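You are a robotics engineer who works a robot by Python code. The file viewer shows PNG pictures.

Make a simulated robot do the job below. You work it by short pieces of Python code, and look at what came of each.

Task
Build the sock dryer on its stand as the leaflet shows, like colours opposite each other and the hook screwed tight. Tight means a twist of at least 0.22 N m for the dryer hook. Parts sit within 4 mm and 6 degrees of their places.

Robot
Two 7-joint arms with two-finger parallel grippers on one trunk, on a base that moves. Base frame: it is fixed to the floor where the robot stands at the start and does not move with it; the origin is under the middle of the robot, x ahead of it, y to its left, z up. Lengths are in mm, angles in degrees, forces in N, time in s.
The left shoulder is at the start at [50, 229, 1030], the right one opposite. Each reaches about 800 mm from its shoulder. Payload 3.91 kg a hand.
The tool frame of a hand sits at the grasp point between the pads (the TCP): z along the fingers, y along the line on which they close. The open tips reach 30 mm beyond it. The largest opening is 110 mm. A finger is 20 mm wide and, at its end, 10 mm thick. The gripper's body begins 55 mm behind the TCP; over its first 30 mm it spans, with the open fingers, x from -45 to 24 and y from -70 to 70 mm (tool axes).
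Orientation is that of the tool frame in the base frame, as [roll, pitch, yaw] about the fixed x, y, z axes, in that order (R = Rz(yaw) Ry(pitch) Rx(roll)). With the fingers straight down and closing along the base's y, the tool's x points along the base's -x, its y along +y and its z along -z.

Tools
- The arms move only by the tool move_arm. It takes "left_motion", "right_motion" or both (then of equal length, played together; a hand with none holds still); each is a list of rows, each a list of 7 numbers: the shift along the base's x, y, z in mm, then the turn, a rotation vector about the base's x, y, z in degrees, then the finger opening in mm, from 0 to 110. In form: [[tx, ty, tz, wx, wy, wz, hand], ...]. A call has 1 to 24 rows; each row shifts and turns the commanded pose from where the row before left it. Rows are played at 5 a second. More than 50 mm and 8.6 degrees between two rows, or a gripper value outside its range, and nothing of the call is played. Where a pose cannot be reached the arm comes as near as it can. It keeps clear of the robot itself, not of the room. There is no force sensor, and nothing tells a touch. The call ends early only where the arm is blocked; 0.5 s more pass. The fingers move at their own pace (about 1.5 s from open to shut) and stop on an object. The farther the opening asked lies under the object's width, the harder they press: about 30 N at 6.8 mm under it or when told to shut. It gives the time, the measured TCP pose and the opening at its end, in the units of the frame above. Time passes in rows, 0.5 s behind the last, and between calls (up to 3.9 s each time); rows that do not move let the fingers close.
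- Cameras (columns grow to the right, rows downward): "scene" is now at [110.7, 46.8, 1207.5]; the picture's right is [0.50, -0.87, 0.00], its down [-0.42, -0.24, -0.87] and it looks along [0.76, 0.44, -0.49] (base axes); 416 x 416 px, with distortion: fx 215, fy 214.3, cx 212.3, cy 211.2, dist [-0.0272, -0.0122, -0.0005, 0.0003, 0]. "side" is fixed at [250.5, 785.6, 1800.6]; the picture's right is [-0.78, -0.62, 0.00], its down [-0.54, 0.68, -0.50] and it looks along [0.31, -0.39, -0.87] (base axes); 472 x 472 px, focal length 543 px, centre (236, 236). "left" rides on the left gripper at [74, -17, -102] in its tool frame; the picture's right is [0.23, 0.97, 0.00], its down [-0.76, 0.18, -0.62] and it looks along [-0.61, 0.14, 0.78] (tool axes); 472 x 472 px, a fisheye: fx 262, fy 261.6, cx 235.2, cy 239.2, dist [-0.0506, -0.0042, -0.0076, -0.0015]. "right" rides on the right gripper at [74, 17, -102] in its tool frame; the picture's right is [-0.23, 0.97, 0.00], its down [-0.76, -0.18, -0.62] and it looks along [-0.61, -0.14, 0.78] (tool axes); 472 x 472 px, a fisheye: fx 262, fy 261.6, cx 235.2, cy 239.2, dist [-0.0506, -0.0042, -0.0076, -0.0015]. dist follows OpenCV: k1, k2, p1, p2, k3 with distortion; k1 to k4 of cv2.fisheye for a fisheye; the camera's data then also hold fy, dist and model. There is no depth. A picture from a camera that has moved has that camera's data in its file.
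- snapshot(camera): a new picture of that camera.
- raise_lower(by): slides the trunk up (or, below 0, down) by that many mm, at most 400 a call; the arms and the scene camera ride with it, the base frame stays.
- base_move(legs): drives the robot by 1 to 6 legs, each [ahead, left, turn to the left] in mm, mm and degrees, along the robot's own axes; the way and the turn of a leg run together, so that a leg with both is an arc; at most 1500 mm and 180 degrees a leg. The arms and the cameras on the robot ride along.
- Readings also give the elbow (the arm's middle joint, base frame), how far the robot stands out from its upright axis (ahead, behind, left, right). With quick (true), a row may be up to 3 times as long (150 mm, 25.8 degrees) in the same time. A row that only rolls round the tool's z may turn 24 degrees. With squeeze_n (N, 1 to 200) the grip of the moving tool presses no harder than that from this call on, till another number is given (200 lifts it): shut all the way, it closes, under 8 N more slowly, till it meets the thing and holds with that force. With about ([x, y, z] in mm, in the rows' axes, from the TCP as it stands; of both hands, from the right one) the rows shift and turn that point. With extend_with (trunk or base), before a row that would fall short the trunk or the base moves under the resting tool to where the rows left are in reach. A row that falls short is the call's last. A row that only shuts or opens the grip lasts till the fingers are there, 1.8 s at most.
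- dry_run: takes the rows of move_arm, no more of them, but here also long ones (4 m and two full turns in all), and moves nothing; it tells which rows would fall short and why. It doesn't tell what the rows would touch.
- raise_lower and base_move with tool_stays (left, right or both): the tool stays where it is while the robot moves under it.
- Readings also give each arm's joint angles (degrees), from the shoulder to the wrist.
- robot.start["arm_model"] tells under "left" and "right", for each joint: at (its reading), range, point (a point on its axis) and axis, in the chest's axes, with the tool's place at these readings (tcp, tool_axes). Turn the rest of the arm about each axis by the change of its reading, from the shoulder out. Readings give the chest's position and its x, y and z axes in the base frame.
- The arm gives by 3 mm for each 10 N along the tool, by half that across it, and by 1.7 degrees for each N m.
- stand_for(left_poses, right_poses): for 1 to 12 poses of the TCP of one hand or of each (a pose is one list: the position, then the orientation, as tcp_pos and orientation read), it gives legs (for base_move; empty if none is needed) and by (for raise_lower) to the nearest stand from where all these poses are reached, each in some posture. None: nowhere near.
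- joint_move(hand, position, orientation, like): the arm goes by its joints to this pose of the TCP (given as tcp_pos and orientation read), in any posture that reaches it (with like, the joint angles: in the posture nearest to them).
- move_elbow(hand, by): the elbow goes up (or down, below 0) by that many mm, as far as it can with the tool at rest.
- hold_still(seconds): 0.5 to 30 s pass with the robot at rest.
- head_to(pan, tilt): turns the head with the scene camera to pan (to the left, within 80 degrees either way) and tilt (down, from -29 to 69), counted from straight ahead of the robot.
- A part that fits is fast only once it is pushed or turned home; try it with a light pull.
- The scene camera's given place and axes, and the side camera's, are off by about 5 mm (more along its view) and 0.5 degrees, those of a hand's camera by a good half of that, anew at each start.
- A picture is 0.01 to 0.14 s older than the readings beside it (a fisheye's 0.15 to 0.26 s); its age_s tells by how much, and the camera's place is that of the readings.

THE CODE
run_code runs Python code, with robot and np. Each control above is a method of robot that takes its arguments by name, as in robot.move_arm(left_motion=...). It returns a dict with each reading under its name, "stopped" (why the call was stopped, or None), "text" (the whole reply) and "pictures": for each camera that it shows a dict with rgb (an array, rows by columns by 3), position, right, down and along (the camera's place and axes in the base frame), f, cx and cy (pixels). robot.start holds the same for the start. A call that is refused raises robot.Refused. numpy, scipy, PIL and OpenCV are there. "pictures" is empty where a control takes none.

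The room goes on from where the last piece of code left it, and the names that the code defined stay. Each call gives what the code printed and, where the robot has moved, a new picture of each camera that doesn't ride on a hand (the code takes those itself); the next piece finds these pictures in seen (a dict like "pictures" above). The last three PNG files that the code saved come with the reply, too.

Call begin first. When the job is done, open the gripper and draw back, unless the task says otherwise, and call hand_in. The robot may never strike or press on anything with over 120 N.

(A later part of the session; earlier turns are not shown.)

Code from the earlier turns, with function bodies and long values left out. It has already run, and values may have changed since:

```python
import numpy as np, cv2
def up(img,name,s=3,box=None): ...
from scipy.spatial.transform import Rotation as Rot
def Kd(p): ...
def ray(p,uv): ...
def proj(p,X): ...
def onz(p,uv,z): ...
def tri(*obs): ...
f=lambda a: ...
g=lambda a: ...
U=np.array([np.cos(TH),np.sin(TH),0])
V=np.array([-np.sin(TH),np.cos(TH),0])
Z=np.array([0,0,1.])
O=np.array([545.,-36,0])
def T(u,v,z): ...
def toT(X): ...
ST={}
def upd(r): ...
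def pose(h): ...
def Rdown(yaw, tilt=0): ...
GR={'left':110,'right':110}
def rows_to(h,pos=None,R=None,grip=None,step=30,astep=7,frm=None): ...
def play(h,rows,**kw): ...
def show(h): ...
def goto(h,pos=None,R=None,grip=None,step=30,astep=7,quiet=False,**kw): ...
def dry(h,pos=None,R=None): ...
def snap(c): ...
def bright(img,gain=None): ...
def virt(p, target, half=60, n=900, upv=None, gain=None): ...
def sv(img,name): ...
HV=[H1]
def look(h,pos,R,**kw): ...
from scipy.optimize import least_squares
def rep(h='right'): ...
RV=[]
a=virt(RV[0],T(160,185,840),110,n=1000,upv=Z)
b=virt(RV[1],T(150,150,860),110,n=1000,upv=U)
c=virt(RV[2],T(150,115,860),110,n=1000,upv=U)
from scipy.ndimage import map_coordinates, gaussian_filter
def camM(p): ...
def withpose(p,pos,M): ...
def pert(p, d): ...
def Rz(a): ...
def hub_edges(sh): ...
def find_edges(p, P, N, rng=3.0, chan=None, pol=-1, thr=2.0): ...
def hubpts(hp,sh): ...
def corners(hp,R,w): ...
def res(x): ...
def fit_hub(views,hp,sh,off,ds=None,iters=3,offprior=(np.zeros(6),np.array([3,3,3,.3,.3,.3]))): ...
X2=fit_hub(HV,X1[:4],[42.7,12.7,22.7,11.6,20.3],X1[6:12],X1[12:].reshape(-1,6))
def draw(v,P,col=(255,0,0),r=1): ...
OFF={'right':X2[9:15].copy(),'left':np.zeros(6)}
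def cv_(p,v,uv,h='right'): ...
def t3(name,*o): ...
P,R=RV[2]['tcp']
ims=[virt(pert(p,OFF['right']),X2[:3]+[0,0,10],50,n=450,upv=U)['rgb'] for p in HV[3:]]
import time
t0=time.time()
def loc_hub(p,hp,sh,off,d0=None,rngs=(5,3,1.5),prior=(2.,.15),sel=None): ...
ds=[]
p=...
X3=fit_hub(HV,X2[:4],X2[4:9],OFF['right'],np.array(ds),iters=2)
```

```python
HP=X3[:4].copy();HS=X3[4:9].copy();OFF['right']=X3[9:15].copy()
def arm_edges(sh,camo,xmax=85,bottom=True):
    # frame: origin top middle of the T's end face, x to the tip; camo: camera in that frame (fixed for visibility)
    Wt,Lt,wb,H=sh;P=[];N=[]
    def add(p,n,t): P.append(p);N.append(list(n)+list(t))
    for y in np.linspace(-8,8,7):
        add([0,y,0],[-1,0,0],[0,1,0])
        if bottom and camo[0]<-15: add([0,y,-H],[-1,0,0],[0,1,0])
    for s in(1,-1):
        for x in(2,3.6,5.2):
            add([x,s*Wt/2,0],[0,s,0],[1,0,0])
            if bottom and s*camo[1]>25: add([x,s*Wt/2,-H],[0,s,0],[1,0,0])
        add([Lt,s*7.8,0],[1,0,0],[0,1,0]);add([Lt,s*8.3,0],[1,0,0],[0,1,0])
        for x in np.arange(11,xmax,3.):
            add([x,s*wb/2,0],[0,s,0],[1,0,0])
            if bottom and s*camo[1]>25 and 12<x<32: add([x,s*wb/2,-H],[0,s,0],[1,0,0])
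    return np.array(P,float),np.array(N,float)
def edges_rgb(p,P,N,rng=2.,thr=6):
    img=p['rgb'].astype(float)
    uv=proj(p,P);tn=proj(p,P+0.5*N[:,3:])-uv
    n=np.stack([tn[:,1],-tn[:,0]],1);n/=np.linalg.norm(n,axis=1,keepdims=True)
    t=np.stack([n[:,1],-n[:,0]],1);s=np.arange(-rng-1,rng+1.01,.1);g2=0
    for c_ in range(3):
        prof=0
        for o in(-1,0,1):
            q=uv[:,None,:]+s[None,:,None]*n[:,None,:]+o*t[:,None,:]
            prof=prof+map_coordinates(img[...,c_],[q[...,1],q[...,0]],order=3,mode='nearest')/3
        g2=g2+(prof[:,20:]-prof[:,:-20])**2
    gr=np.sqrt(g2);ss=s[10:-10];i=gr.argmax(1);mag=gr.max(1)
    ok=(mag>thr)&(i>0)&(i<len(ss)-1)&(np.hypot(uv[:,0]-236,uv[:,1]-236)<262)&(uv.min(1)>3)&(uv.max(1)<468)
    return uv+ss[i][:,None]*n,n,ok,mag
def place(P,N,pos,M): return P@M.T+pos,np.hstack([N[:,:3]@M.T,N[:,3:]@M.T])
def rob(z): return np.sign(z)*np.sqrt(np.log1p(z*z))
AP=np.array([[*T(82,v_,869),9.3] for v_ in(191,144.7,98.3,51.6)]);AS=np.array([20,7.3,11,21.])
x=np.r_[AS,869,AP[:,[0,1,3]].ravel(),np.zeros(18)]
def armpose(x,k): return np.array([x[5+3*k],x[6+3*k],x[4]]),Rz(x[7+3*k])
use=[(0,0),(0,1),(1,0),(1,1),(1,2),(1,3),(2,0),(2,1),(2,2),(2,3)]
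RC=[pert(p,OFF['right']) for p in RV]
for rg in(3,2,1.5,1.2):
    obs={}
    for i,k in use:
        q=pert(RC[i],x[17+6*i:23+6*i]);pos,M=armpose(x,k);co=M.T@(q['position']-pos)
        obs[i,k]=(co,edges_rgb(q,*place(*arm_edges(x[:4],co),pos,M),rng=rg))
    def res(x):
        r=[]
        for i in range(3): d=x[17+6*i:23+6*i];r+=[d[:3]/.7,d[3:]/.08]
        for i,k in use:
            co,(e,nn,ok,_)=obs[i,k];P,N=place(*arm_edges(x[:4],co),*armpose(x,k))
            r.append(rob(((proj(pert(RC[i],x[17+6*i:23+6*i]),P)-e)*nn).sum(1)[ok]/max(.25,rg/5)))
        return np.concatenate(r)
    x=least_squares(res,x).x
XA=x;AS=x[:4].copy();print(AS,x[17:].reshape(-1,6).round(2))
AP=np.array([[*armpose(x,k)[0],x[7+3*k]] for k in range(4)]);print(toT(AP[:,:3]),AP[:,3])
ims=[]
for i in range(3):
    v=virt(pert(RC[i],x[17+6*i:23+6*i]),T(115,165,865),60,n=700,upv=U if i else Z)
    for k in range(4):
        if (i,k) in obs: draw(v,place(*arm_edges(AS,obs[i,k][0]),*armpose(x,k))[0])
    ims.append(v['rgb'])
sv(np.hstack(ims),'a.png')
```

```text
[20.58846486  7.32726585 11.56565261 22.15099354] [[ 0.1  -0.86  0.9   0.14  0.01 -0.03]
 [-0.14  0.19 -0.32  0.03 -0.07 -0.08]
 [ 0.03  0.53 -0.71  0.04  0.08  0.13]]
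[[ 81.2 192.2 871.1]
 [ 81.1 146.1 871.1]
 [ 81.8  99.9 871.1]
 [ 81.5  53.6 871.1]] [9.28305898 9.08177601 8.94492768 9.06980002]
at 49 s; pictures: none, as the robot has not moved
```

View /workdir/runs/start0/a.png

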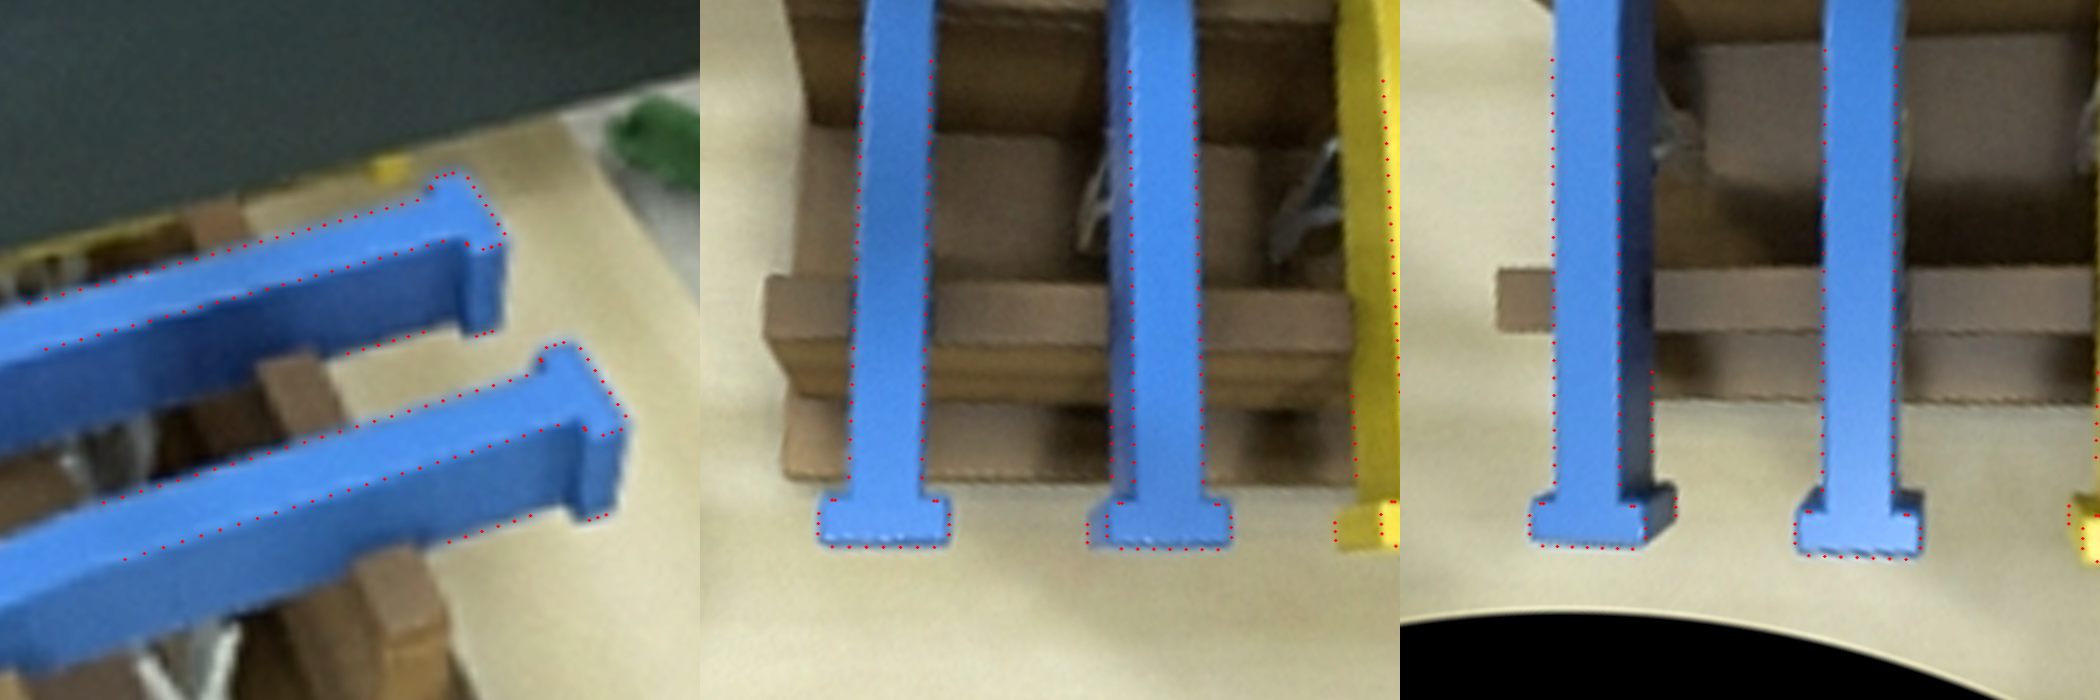

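```python
goto('right',T(150,280,1010),Rdown(9.3),quiet=True)
r=upd(robot.base_move(legs=[[25,110,0]]));print(r['text'])
p=look('right',T(215,400,970),Rdown(9.3))
d,n,m=loc_hub(p,HP,HS,OFF['right'],rngs=(8,5,3,1.5));print(d.round(2),n,m,(camM(p)@d[:3]).round(2))
def slotpose(yaw,gx=63,dz=0): 
    return HP[:3]+Rz(yaw)@[12.3+gx,0,0]+[0,0,9+dz],Rdown(yaw)
for k in range(-2,2):
    yaw=HP[3]+90*k;pos,R=slotpose(yaw,dz=40)
    p0,R0=pose('right');n=24;rows=[[*((pos-p0)/n),0,0,(yaw-9.3)/n,110]]*n
    print(round(yaw),robot.dry_run(right_motion=[[float(a) for a in r_] for r_ in rows])['text'])
```

```text
clock: 53.7
left_tcp_pos: [439.0, 711.8, 1143.5]
left_orientation: [180.0, -0.1, -170.8]
left_grip_width: 109.9
left_joint angles: [17.1, 124.8, 14.9, 100.8, 132.5, -112.1, 18.7]
left_elbow: [166.0, 745.1, 1210.9]
right_tcp_pos: [649.1, 311.4, 1008.5]
right_orientation: [-179.8, 0.2, -170.1]
right_grip_width: 110.0
right_joint angles: [115.3, 17.4, -91.1, 90.9, -66.0, 96.1, -106.1]
right_elbow: [594.9, 17.9, 1159.9]
trunk travel left (down, up): [-250.0, 253.0]
robot x, y, heading: [231.3, 265.8, 9.2]
stands out: [466.0, 295.0, 551.0, 358.0]
chest position: [229.6, 264.4, 1029.1]
chest axes: [[0.9868, 0.1617, 0.0], [-0.1617, 0.9868, 0.0], [0.0, 0.0, 1.0]]
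head pan, tilt: [5.0, 30.0]
stopped in leg 1: the robot was blocked (the scanner: something stands in the base's way); the commanded pose is now the measured one
right tcp [691.5 393.8 969.4] T [214.  400.5 969.4] ori [-179.7, -0.1, -170.5] grip 110.0 q [109.4, 1.1, -93.9, 68.3, -70.7, 94.3, -112.8] elbowT [  81.4  132.6 1130.9] t 54.9
[ 0.88 -1.28  0.91 -0.   -0.06 -0.06] 163 0.09452414354858998 [-0.37  0.91 -1.51]
-216 every row is in reach
-126 every row is in reach
-36 every row is in reach
54 every row is in reach
at 55 s; pictures: scene, side
```

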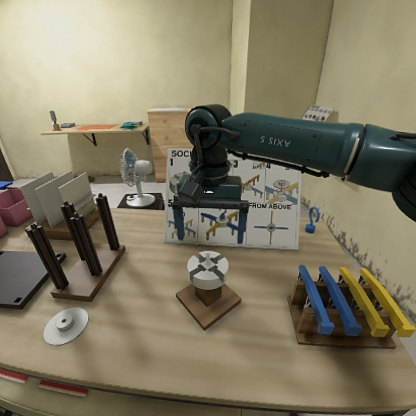

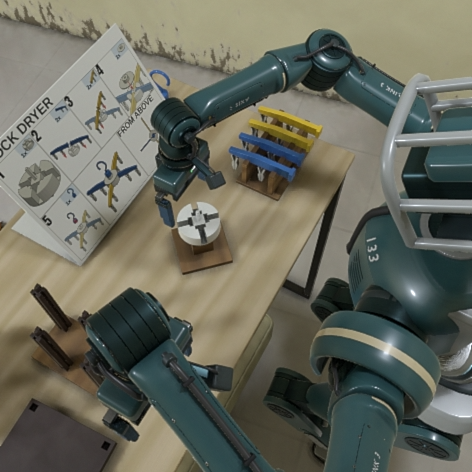

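```python
goto('right',T(150,330,1010),Rdown(9.3),quiet=True)
r=upd(robot.base_move(legs=[[-15,0,0],[0,65,0]]));print(r['stopped'],r['robot x, y, heading'],toT([*r['robot x, y, heading'][:2],0]))
p=look('right',T(215,400,970),Rdown(9.3))
d,n,m=loc_hub(p,HP,HS,OFF['right'],rngs=(8,5,3,1.5));print(d.round(2),n,m,(camM(p)@d[:3]).round(2))
for k in range(-2,2):
    yaw=HP[3]+90*k;pos,R=slotpose(yaw,dz=0)
    p0,R0=pose('right');n=24;rows=[[*((pos-p0)/n),0,0,(yaw-9.3)/n,110]]*n
    print(round(yaw),robot.dry_run(right_motion=[[float(a) for a in r_] for r_ in rows])['text'])
```

```text
None [202.5, 327.0, 9.3] [-279.3  413.6    0. ]
right tcp [692.3 394.1 971.1] T [214.9 400.6 971.1] ori [179.9, -0.2, -170.7] grip 110.0 q [108.8, 11.3, -93.8, 74.6, -72.0, 94.7, -116.7] elbowT [  61.4  144.1 1131.1] t 59.5
[-0.15 -0.18  0.17 -0.04 -0.02 -0.14] 164 0.08475632872402489 [-0.05 -0.15 -0.24]
-216 every row is in reach
-126 every row is in reach
-36 every row is in reach
54 every row is in reach
at 60 s; pictures: scene, side
```

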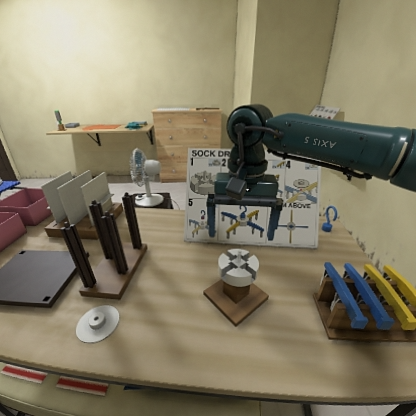

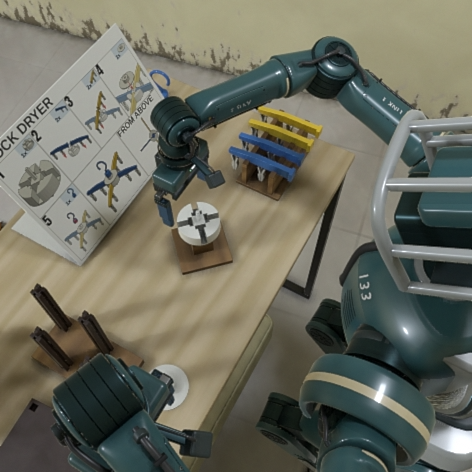

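```python
allv=HV+RV+[p]
print(np.mean([v['tcp'][1].inv().apply(v['position']-v['tcp'][0]) for v in allv],0))
CM={'right':Rot.from_matrix([v['tcp'][1].inv().as_matrix()@camM(v) for v in allv]).mean().as_matrix()}
print(CM['right'].T)
CP={'right':np.array([74,17,-102.]),'left':np.array([74,-17,-102.])}
def toolcam(p,h='right'):
    # the picture's camera expressed in the tool frame
    return pert(withpose(p,CP[h],CM[h]),OFF[h])
def tool_from_cam(q,h='right'):
    t=toolcam(q,h);M=camM(q)@camM(t).T
    return q['position']-M@t['position'],Rot.from_matrix(M)
def loc_arm(q,pos,M,prior=(3,3,3,1,1,2),rngs=(5,3,1.5,1.2),xmax=85,sel=None):
    x=np.zeros(6);prior=np.array(prior,float)
    def ps(x): return pos+M@x[:3],M@Rot.from_rotvec(x[3:],degrees=True).as_matrix()
    for rg in rngs:
        a,b_=ps(x);co=b_.T@(q['position']-a);P,N=arm_edges(AS,co,xmax)
        if sel is not None: m=sel(P);P=P[m];N=N[m]
        e,nn,ok,_=edges_rgb(q,*place(P,N,a,b_),rng=rg)
        zf=lambda x:((proj(q,place(P,N,*ps(x))[0])-e)*nn).sum(1)[ok]
        x=least_squares(lambda x:np.r_[x/prior,rob(zf(x)/max(.25,rg/5))],x).x
    z=zf(x);a,b_=ps(x)
    return a,b_,place(P,N,a,b_)[0],(x.round(2),int((abs(z)<.4).sum()),len(P),round(float(np.median(abs(z))),2))
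GX=63
def pregrasp(k,h=45):
    yaw=AP[k,3];return AP[k,:3]+Rz(yaw)@[GX,0,0]+[0,0,9+h],Rdown(yaw)
def see_rack(k,name='a.png'):
    upd(robot.hold_still(seconds=0.5));p=snap('right');q=pert(p,OFF['right'])
    a,b_,P,info=loc_arm(q,AP[k,:3],Rz(AP[k,3]),prior=(3,3,1,.15,.15,1),xmax=60);print(info)
    tp,tR=tool_from_cam(q);want=a+b_@[GX,0,9];yaw=np.degrees(np.arctan2(b_[1,0],b_[0,0]))
    d=want-tp;w=(Rdown(yaw)*tR.inv()).as_rotvec(degrees=True)
    print('to go (u,v,z)',toT(d+O),'turn',w.round(2))
    v=virt(q,a+b_@[30,0,0],55,n=800,upv=U);draw(v,P);sv(v['rgb'],name)
    return d,w
goto('right',*pregrasp(0,90),grip=30,quiet=True)
goto('right',*pregrasp(0,32),grip=30)
d,w=see_rack(0)
```

```text
[  73.64320842   17.29652595 -101.337204  ]
[[-2.27396673e-01  9.73802202e-01 -1.54851259e-04]
 [-7.61422170e-01 -1.77902039e-01 -6.23367583e-01]
 [-6.07064273e-01 -1.41633807e-01  7.81928918e-01]]
right tcp [656.4 176.6 911.3] T [144.3 191.8 911.3] ori [-179.9, -0.2, -170.7] grip 30.4 q [107.3, 52.5, -98.4, 110.9, -78.1, 91.5, -122.3] elbowT [ -32.1  -51.8 1090.8] t 62.8
(array([-0.37, -1.2 , -0.69,  0.  ,  0.02, -0.56]), 35, 51, 0.22)
to go (u,v,z) [  0.6  -1.1 -33.2] turn [ 0.12 -0.22 -0.65]
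at 63 s; pictures: scene, side, a.png
```

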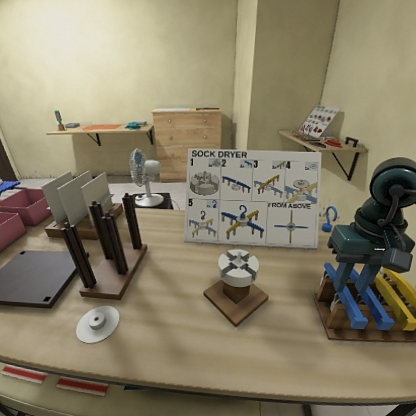

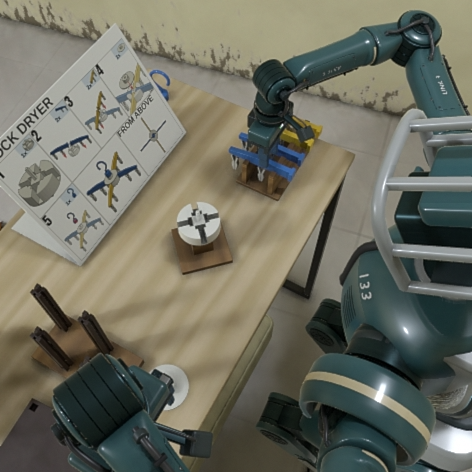

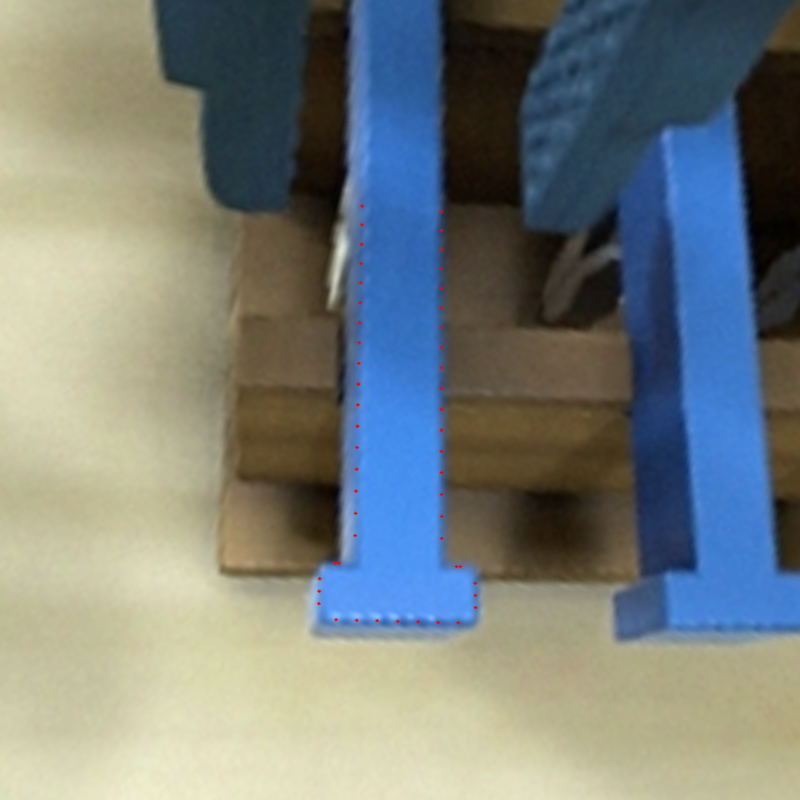

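```python
def rel(h,d=(0,0,0),w=(0,0,0),n=1,grip=None,hold=0,**kw):
    gg=GR[h] if grip is None else grip
    rows=[[*map(float,np.array(d,float)/n),*map(float,np.array(w,float)/n),float(gg)] for _ in range(n)]+[[0,0,0,0,0,0,float(gg)]]*hold
    return play(h,rows,**kw)
rel('right',0.5*U-0.8*V-32.5*Z,[0.1,-0.1,-0.3],n=5);show('right')
d,w=see_rack(0)
rel('right',grip=0,hold=2);show('right')
d,w=see_rack(0,'b.png')
```

```text
right tcp [656.8 175.8 879.9] T [144.6 190.9 879.9] ori [-180.0, -0.3, -171.2] grip 30.4 q [103.7, 53.0, -99.9, 111.9, -81.8, 88.2, -121.6] elbowT [ -29.3  -54.4 1074.6] t 64.6
(array([-0.31, -0.82, -1.83,  0.01,  0.02, -0.34]), 41, 51, 0.16)
to go (u,v,z) [ 0.  -0.1 -0.6] turn [ 0.09 -0.16  0.11]
right tcp [656.8 175.8 880.4] T [144.6 190.9 880.4] ori [180.0, 0.2, -171.2] grip 10.9 q [103.7, 53.2, -99.8, 112.2, -82.1, 88.0, -121.5] elbowT [ -29.3  -54.4 1074.6] t 66.3
(array([ 0.39, -0.37, -1.63,  0.01,  0.13, -0.45]), 42, 58, 0.13)
to go (u,v,z) [ 0.4 -0.3 -1.2] turn [-0.04  0.07  0.  ]
at 67 s; pictures: scene, side, a.png, b.png
```

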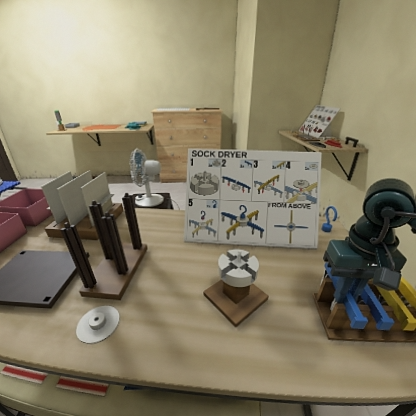

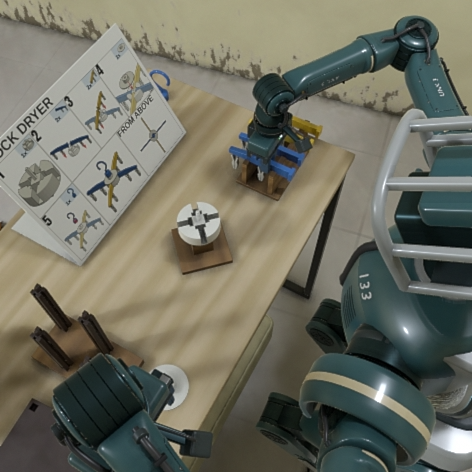

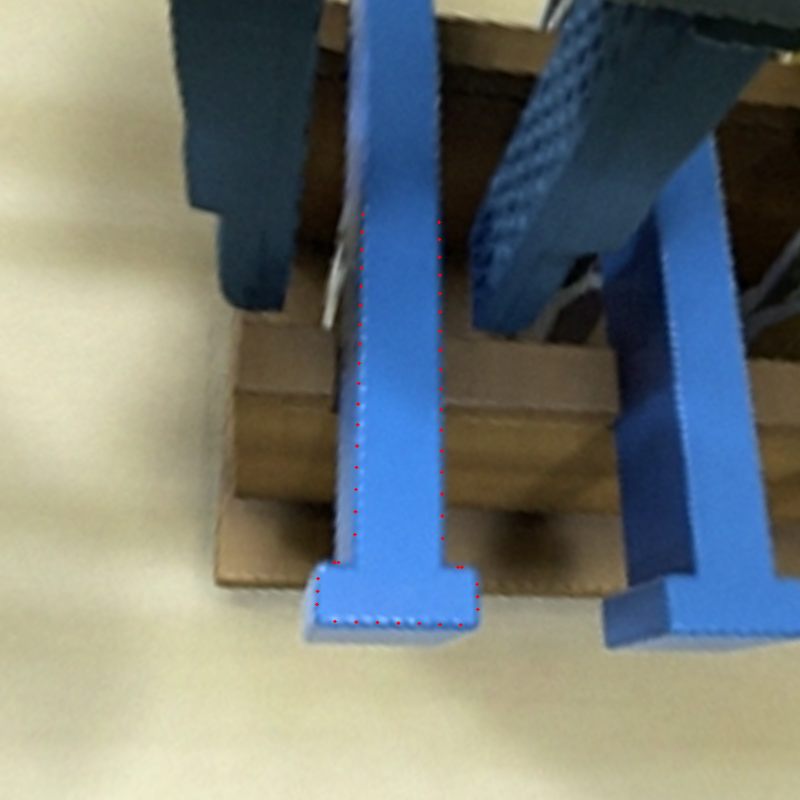

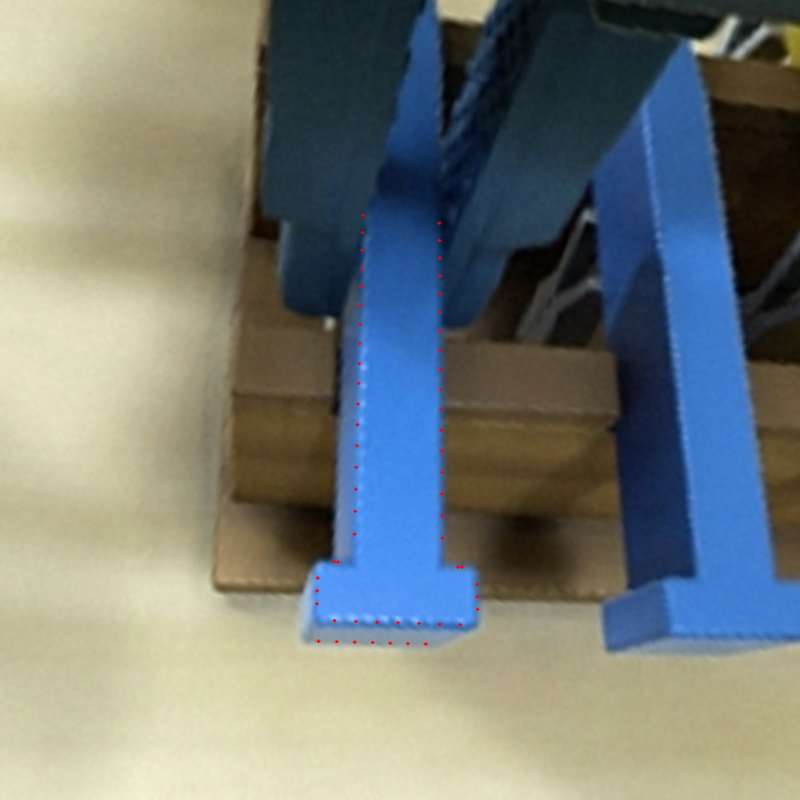

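```python
rel('right',[0,0,20],n=4);rel('right',[0,0,125],n=5);show('right')
YAW=HP[3]
goto('right',*slotpose(YAW,dz=125),quiet=True)
goto('right',*slotpose(YAW,dz=45),step=20)
Mt=np.diag([-1,1,-1.]) # arm frame in tool frame
def see_held(p,guess=None,prior=(2,.5,2,.5,1.5,.5),h='right'):
    t=toolcam(p,h)
    a0,M0=guess if guess is not None else (np.array([GX,0,9.5]),Mt)
    a,b_,P,info=loc_arm(t,a0,M0,prior=prior,rngs=(3,1.5,1.2),xmax=50)
    return a,b_,P,info
def see_slot(yaw,name='a.png',guess=None,half=45):
    upd(robot.hold_still(seconds=0.5));p=snap('right')
    def sel(P):
        Q=(P-HP[:3])@Rz(yaw);return ~((Q[:,0]>8)&(np.abs(Q[:,1])<20))
    d,n,m=loc_hub(p,HP,HS,OFF['right'],rngs=(5,3,1.5),sel=sel)
    q=pert(pert(p,OFF['right']),d);tp,tR=tool_from_cam(q)
    a,b_,P,info=see_held(p,guess)
    A=tp+tR.apply(a);B=tR.as_matrix()@b_
    Ms=Rz(yaw);top=Ms.T@(A-HP[:3]);bot=Ms.T@(A+B@[0,0,-22]-HP[:3])
    ang=Rot.from_matrix(Ms.T@B).as_rotvec(degrees=True)
    print('hubfit',d.round(2),n,round(m,2),'held',info)
    print('T end top',(top-[12.3,0,0]).round(2),'bottom',(bot-[12.3,0,0]).round(2),'ang',ang.round(2))
    v=virt(q,HP[:3]+Ms@[22,0,0],half,n=900,upv=Ms@[1,0,0])
    draw(v,hubpts(HP,HS)[0]);draw(v,tp+tR.apply(P),(255,255,0));sv(v['rgb'],name)
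    return dict(p=p,q=q,top=top-[12.3,0,0],bot=bot-[12.3,0,0],ang=ang,held=(a,b_),tool=(tp,tR))
s1=see_slot(YAW)
```

```text
right tcp [ 657.   175.  1024.7] T [ 144.6  190.1 1024.7] ori [180.0, 0.2, -171.2] grip 10.9 q [116.9, 48.9, -90.9, 101.9, -68.3, 105.0, -123.8] elbowT [ -32.8  -37.2 1130.3] t 69.5
right tcp [727.7 347.7 942.4] T [242.3 349.1 942.4] ori [-179.8, 0.2, 144.2] grip 10.9 q [109.3, 16.9, -101.3, 74.7, -70.9, 90.0, -79.1] elbowT [  59.9  111.4 1128.1] t 72.7
hubfit [ 0.1   0.49 -0.59 -0.03 -0.15 -0.02] 113 0.18 held (array([-0.91,  0.7 ,  3.75, -0.17, -0.89, -0.17]), 38, 43, 0.09)
T end top [ 0.41  0.5  46.72] bottom [ 0.82  0.31 24.72] ang [-0.49 -1.07 -0.13]
at 73 s; pictures: scene, side, a.png
```

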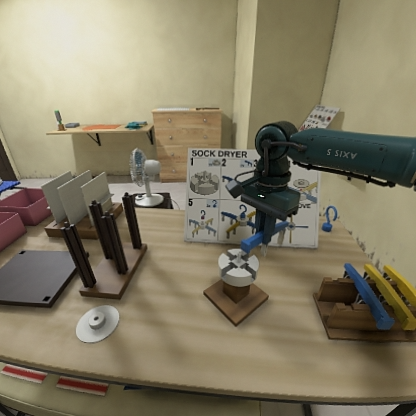

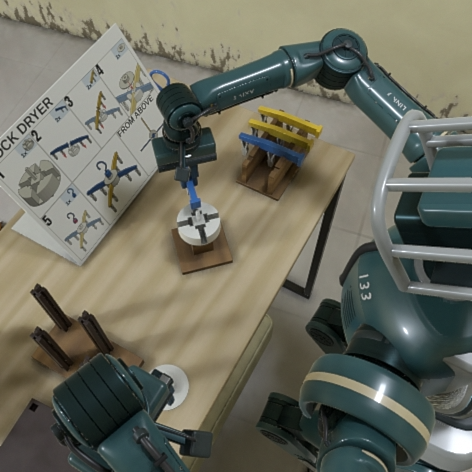

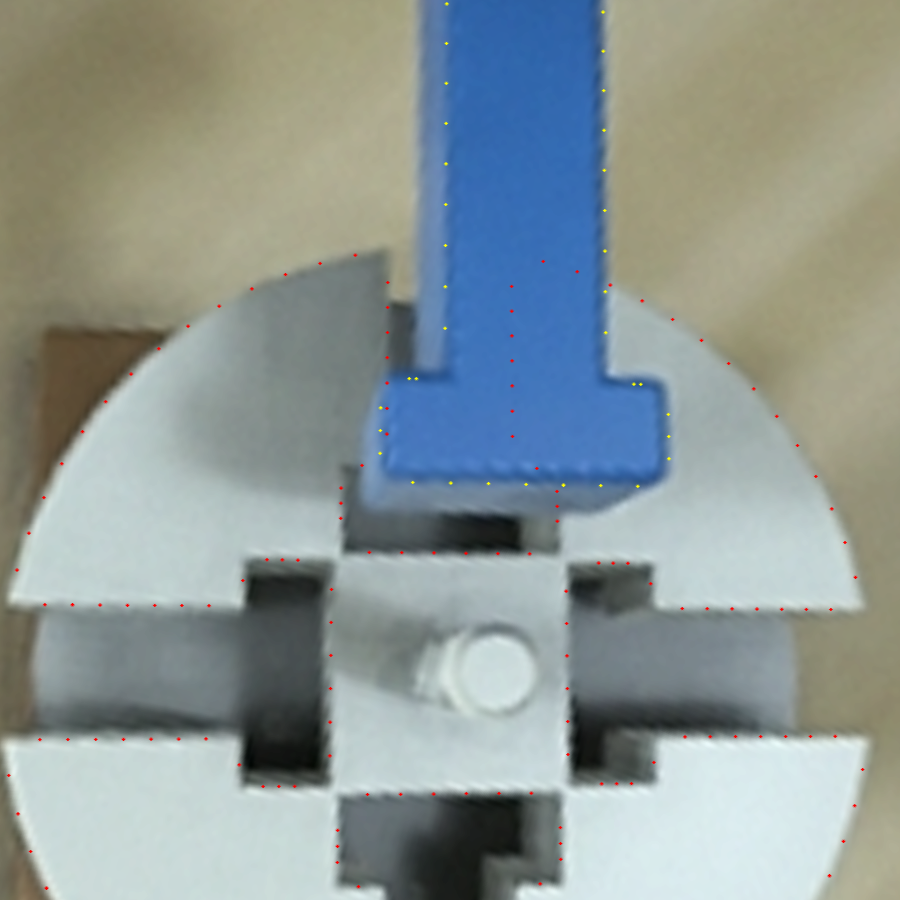

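```python
def arm_sil(sh,camo,xmax=50):
    # silhouette edges only
    Wt,Lt,wb,H=sh;P=[];N=[]
    def add(p,n,t): P.append(p);N.append(list(n)+list(t))
    for y in np.linspace(-7.5,7.5,9): add([0,y,-H if camo[0]<0 else 0],[-1,0,0],[0,1,0])
    for s in(1,-1):
        for x in(2,3,4,5): add([x,s*Wt/2,-H if s*camo[1]>Wt/2 else 0],[0,s,0],[1,0,0])
        for y in (7.8,8.3): add([Lt,s*y,-H if camo[0]>Lt else 0],[1,0,0],[0,1,0])
        for x in np.arange(14,xmax,2.): add([x,s*wb/2,-H if s*camo[1]>wb/2 else 0],[0,s,0],[1,0,0])
    return np.array(P,float),np.array(N,float)
rel('right',Rz(YAW)@[-0.4,-0.2,-22],n=4)
s2=see_slot(YAW)
v=virt(s2['q'],HP[:3]+Rz(YAW)@[20,0,0],25,n=1000,upv=Rz(YAW)@[1,0,0]);sv(v['rgb'],'b.png')
```

```text
hubfit [-0.72 -0.17  0.07 -0.   -0.09 -0.17] 113 0.15 held (array([-0.08,  0.73,  3.81, -0.11, -0.96, -0.19]), 35, 43, 0.1)
T end top [ 0.84  0.11 25.06] bottom [ 1.28 -0.06  3.07] ang [-0.45 -1.13  0.02]
at 75 s; pictures: scene, side, a.png, b.png
```

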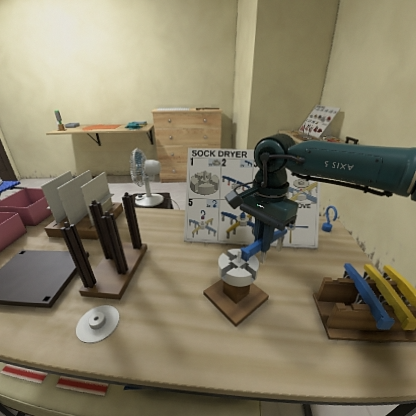

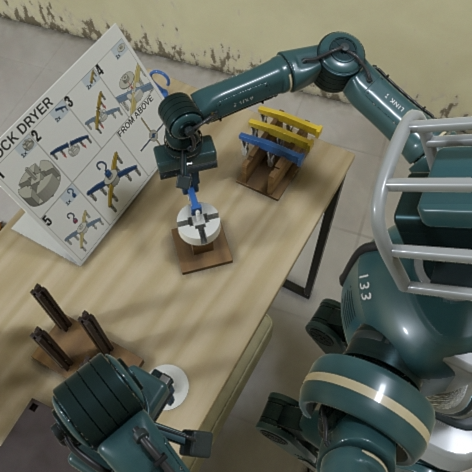

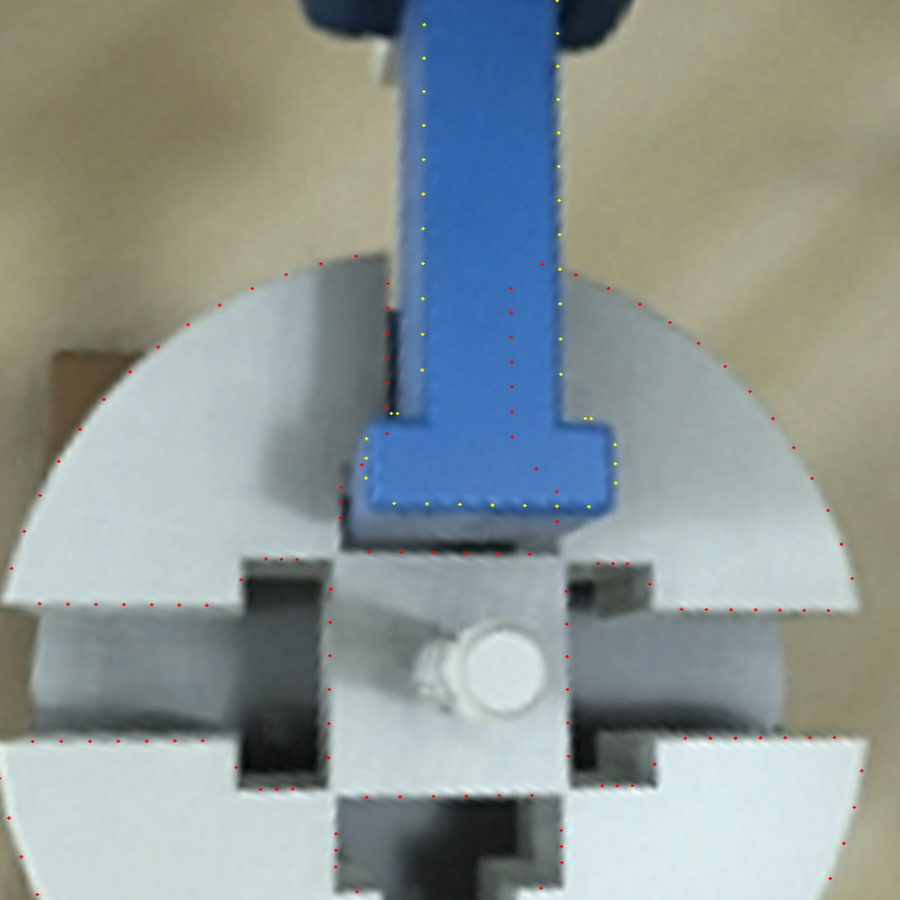

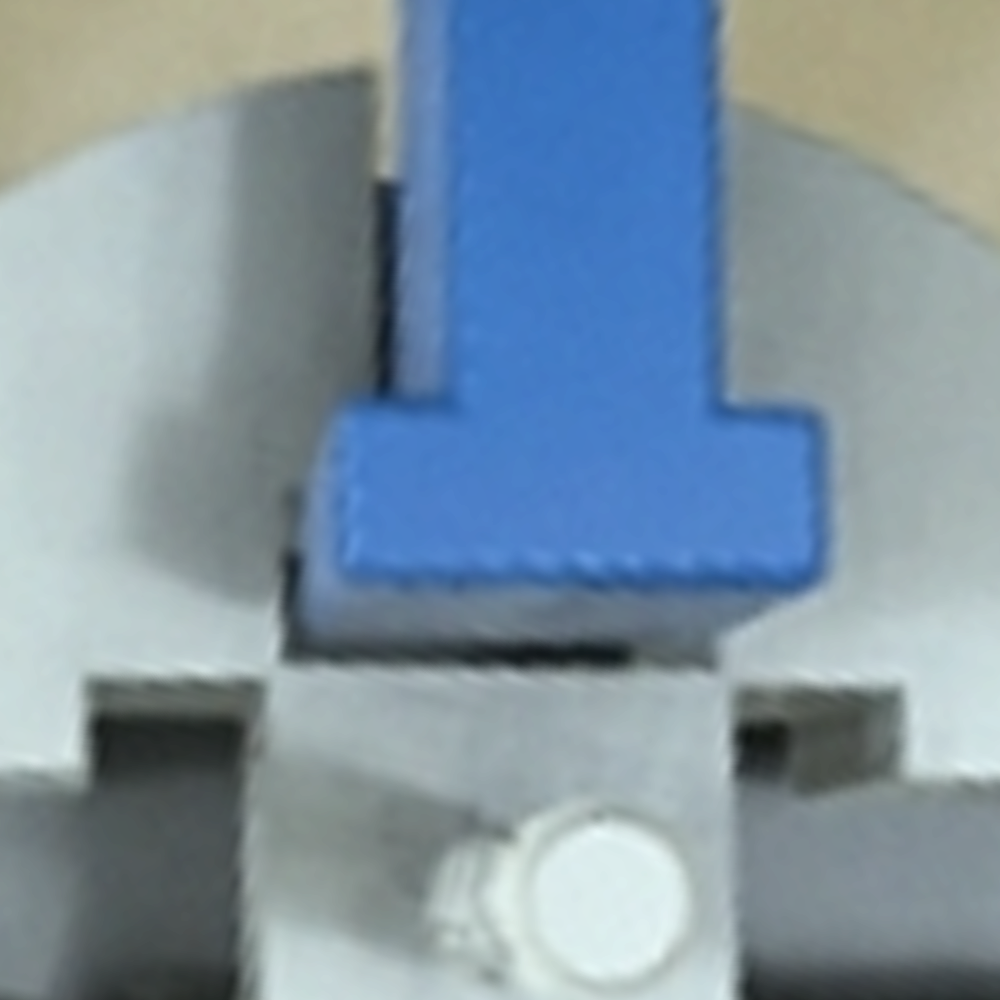

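```python
def loc_sil(q,pos,M,prior,rngs=(2.5,1.5,1.2),sel=None):
    x=np.zeros(6);prior=np.array(prior,float)
    def ps(x): # turns about the grip point
        Rr_=Rot.from_rotvec(x[3:],degrees=True).as_matrix();c_=np.array([GX,0,-11.])
        return pos+M@(x[:3]+c_-Rr_@c_),M@Rr_
    for rg in rngs:
        a,b_=ps(x);co=b_.T@(q['position']-a);P,N=arm_sil(AS,co)
        if sel is not None: m=sel(P);P=P[m];N=N[m]
        e,nn,ok,_=edges_rgb(q,*place(P,N,a,b_),rng=rg)
        zf=lambda x:((proj(q,place(P,N,*ps(x))[0])-e)*nn).sum(1)[ok]
        x=least_squares(lambda x:np.r_[x/prior,rob(zf(x)/max(.25,rg/5))],x).x
    z=zf(x);a,b_=ps(x)
    return a,b_,place(P,N,a,b_)[0],(x.round(2),int((abs(z)<.4).sum()),len(P),round(float(np.median(abs(z))),2))
def see_held(p,guess=None,prior=(1,.7,.4,.15,.3,.4),h='right'):
    a0,M0=guess if guess is not None else (np.array([GX+.4,0,10]),Mt)
    return loc_sil(toolcam(p,h),a0,M0,prior)
for s_ in(s1,s2): print(see_held(s_['p'])[3])
rel('right',Rz(YAW)@[-0.15,0.1,-9],n=5)
s3=see_slot(YAW,half=35);show('right')
```

```text
(array([ 0.16, -0.22,  1.15,  0.35,  0.69, -0.33]), 50, 57, 0.09)
(array([-1.24, -0.21,  1.01,  0.38,  0.38, -0.23]), 52, 57, 0.08)
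hubfit [-1.17  1.03 -0.08 -0.05 -0.12 -0.19] 112 0.17 held (array([ 0.44, -0.21,  0.56,  0.26,  0.07,  0.03]), 41, 57, 0.11)
T end top [ 0.39 -0.81 12.16] bottom [ 0.4  -0.85 -9.84] ang [-0.1  -0.01  0.29]
right tcp [726.7 347.6 912.1] T [241.3 349.2 912.1] ori [-179.8, 0.2, 144.2] grip 10.9 q [106.7, 17.4, -102.5, 76.7, -73.0, 87.0, -78.0] elbowT [  61.4  111.6 1110.9] t 76.5
at 77 s; pictures: scene, side, a.png
```

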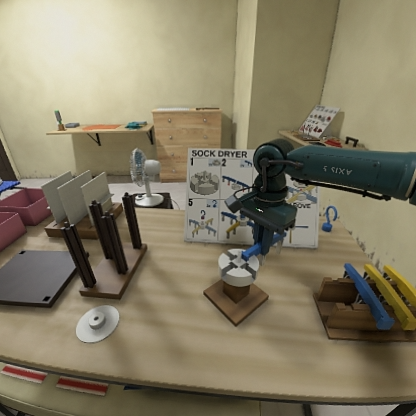

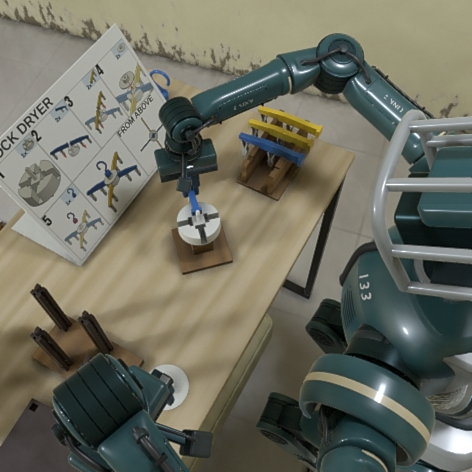

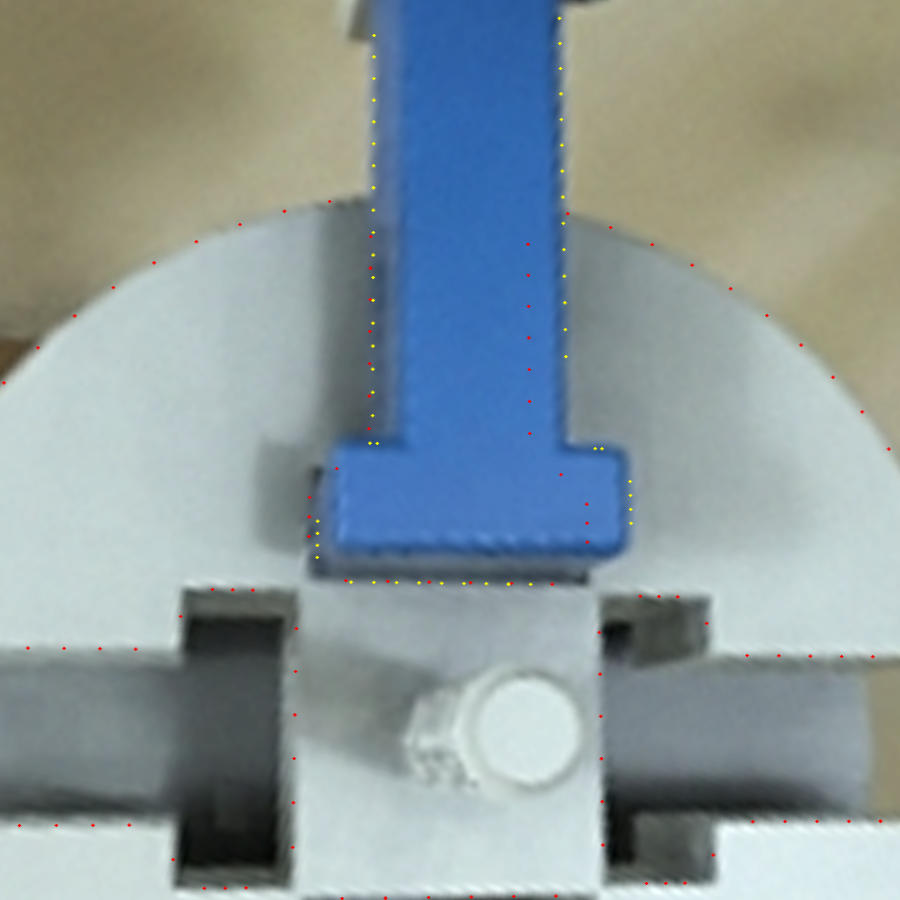

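```python
def tool_by_hub(yaw,p=None,extra=()):
    if p is None: upd(robot.hold_still(seconds=0.5));p=snap('right')
    def sel(P):
        m=np.ones(len(P),bool)
        for y_ in (yaw,*extra):
            Q=(P-HP[:3])@Rz(y_);m&=~((Q[:,0]>8)&(np.abs(Q[:,1])<(14 if y_==yaw else 12)))
        return m
    d,n,m=loc_hub(p,HP,HS,OFF['right'],rngs=(4,2,1.2),sel=sel)
    q=pert(pert(p,OFF['right']),d);tp,tR=tool_from_cam(q)
    return Rz(yaw).T@(tp-HP[:3])-[12.3+GX,0,0],q,p,(int(n),round(float(m),2))
def track(p0,p1,pts,win=9):
    # shift in px of patches round tool-frame points between two pictures
    t=toolcam(p0);uv=proj(t,pts).astype(np.float32).reshape(-1,1,2)
    g0=np.clip(p0['rgb'][...,2].astype(int)-p0['rgb'][...,0]+128,0,255).astype(np.uint8);g1=np.clip(p1['rgb'][...,2].astype(int)-p1['rgb'][...,0]+128,0,255).astype(np.uint8)
    u1,st,_=cv2.calcOpticalFlowPyrLK(g0,g1,uv,None,winSize=(win*2+1,win*2+1),maxLevel=1)
    return (u1-uv).reshape(-1,2).round(2).tolist()
TP=np.array([[GX,-10.3,10],[GX-7.3,-10.3,10],[GX-7.3,5.8,10]])
print(tool_by_hub(YAW,s2['p'])[0].round(2),tool_by_hub(YAW,s3['p'])[0].round(2),track(s2['p'],s3['p'],TP,6))
for dz in(-5,-4,-2):
    rel('right',[0,0,dz],n=3);t,q,p,i=tool_by_hub(YAW);print(dz,t.round(2),i,ST['right_tcp_pos'],ST['right_orientation'],track(s2['p'],p,TP,6))
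v=virt(q,HP[:3]+Rz(YAW)@[22,0,0],35,n=900,upv=Rz(YAW)@[1,0,0]);sv(v['rgb'],'a.png')
sc2=snap('scene');sv(virt(sc2,HP[:3]+Rz(YAW)@[40,0,0],110,n=800,upv=Z)['rgb'],'b.png')
```

```text
[ 0.92 -0.34 30.91] [ 0.31 -0.14 21.67] [[0.49000000953674316, 0.3400000035762787], [0.20000000298023224, -0.36000001430511475], [-1.5800000429153442, -0.1599999964237213]]
-5 [ 0.37  0.09 16.82] (123, 0.17) [728.4, 347.4, 907.6] [-179.8, 0.1, 144.3] [[0.3400000035762787, 0.3700000047683716], [0.17000000178813934, -0.1599999964237213], [-1.409999966621399, -0.0]]
-4 [ 0.38 -0.24 12.84] (118, 0.14) [728.4, 348.1, 902.7] [-179.8, 0.2, 144.3] [[0.44999998807907104, 0.4000000059604645], [0.23999999463558197, -0.25999999046325684], [-2.0, 0.019999999552965164]]
-2 [ 0.42 -0.25 10.56] (119, 0.12) [727.2, 347.4, 900.9] [-179.7, 0.3, 144.3] [[0.46000000834465027, 0.38999998569488525], [0.25999999046325684, -0.25999999046325684], [-1.9299999475479126, 0.009999999776482582]]
at 81 s; pictures: scene, side, a.png, b.png
```

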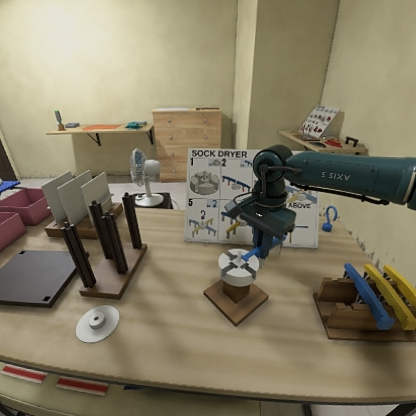

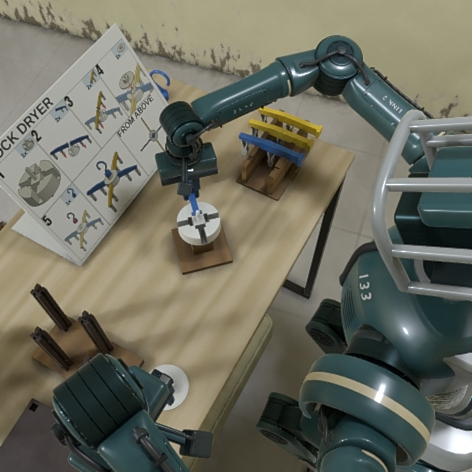

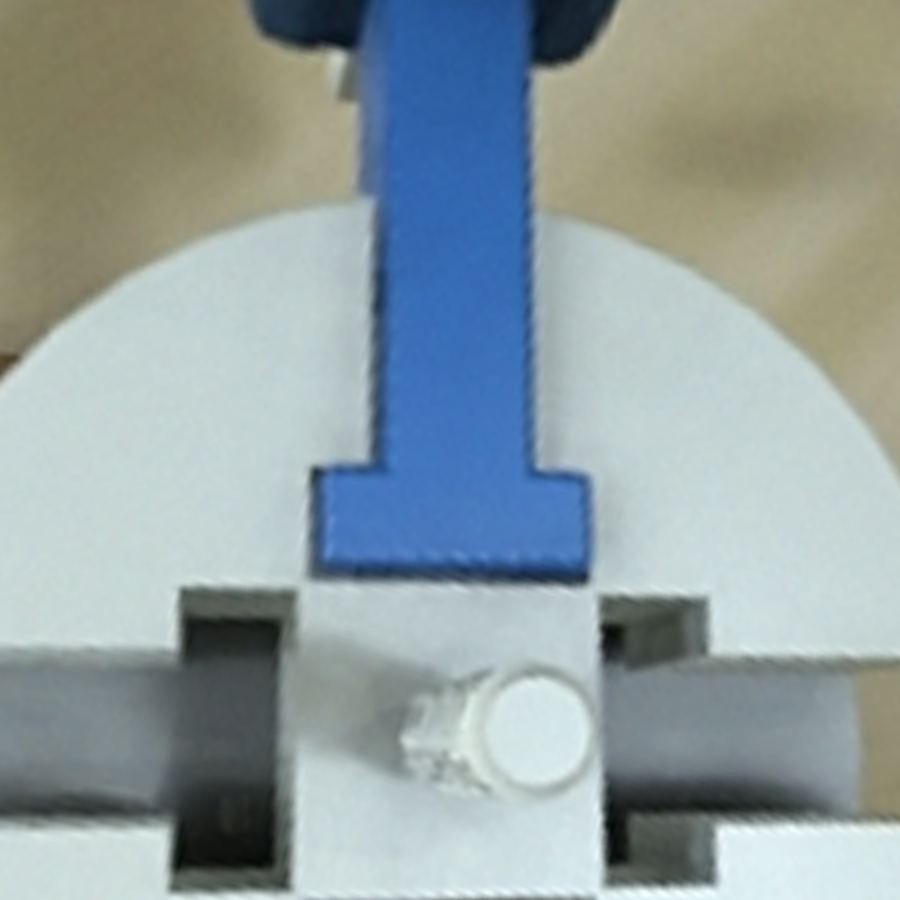

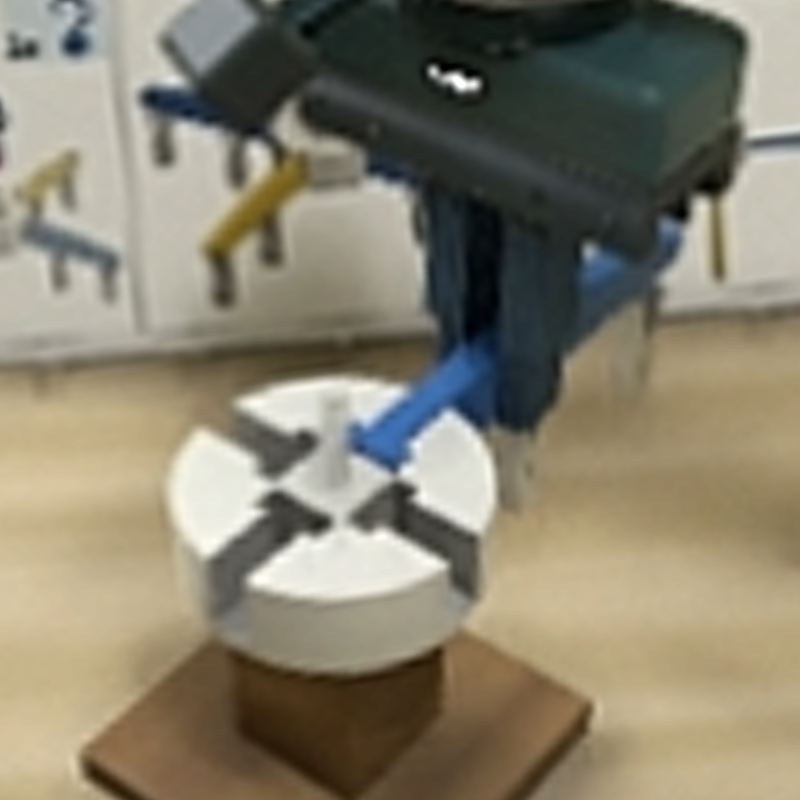

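```python
TP=np.array([[GX,-10.3,10],[GX-7.3,-10.3,10],[GX,10.3,10]])
pref=p
for dz in(-1.5,-1.5,-1.5):
    rel('right',[0,0,dz],n=2);t,q,p,i=tool_by_hub(YAW);print(dz,t.round(2),i,ST['right_tcp_pos'],ST['right_orientation'],np.round(track(pref,p,TP,6),2).tolist())
v=virt(q,HP[:3]+Rz(YAW)@[22,0,0],35,n=900,upv=Rz(YAW)@[1,0,0]);sv(v['rgb'],'a.png')
sc2=snap('scene');sv(virt(sc2,HP[:3]+Rz(YAW)@[40,0,0],110,n=800,upv=Z)['rgb'],'b.png')
```

```text
-1.5 [0.42 0.4  8.41] (117, 0.12) [728.4, 348.0, 898.5] [-179.7, 0.3, 144.3] [[-0.24, 0.01], [-0.16, 0.17], [-0.3, 0.03]]
-1.5 [0.37 0.36 7.91] (119, 0.13) [727.5, 348.4, 898.3] [-179.7, 0.2, 144.3] [[0.13, 0.21], [0.0, -0.08], [-0.81, 0.5]]
-1.5 [0.36 0.33 7.65] (116, 0.15) [727.5, 348.3, 898.1] [-179.9, -0.1, 144.4] [[0.19, 0.31], [0.09, -0.17], [-0.79, 0.65]]
at 84 s; pictures: scene, side, a.png, b.png
```

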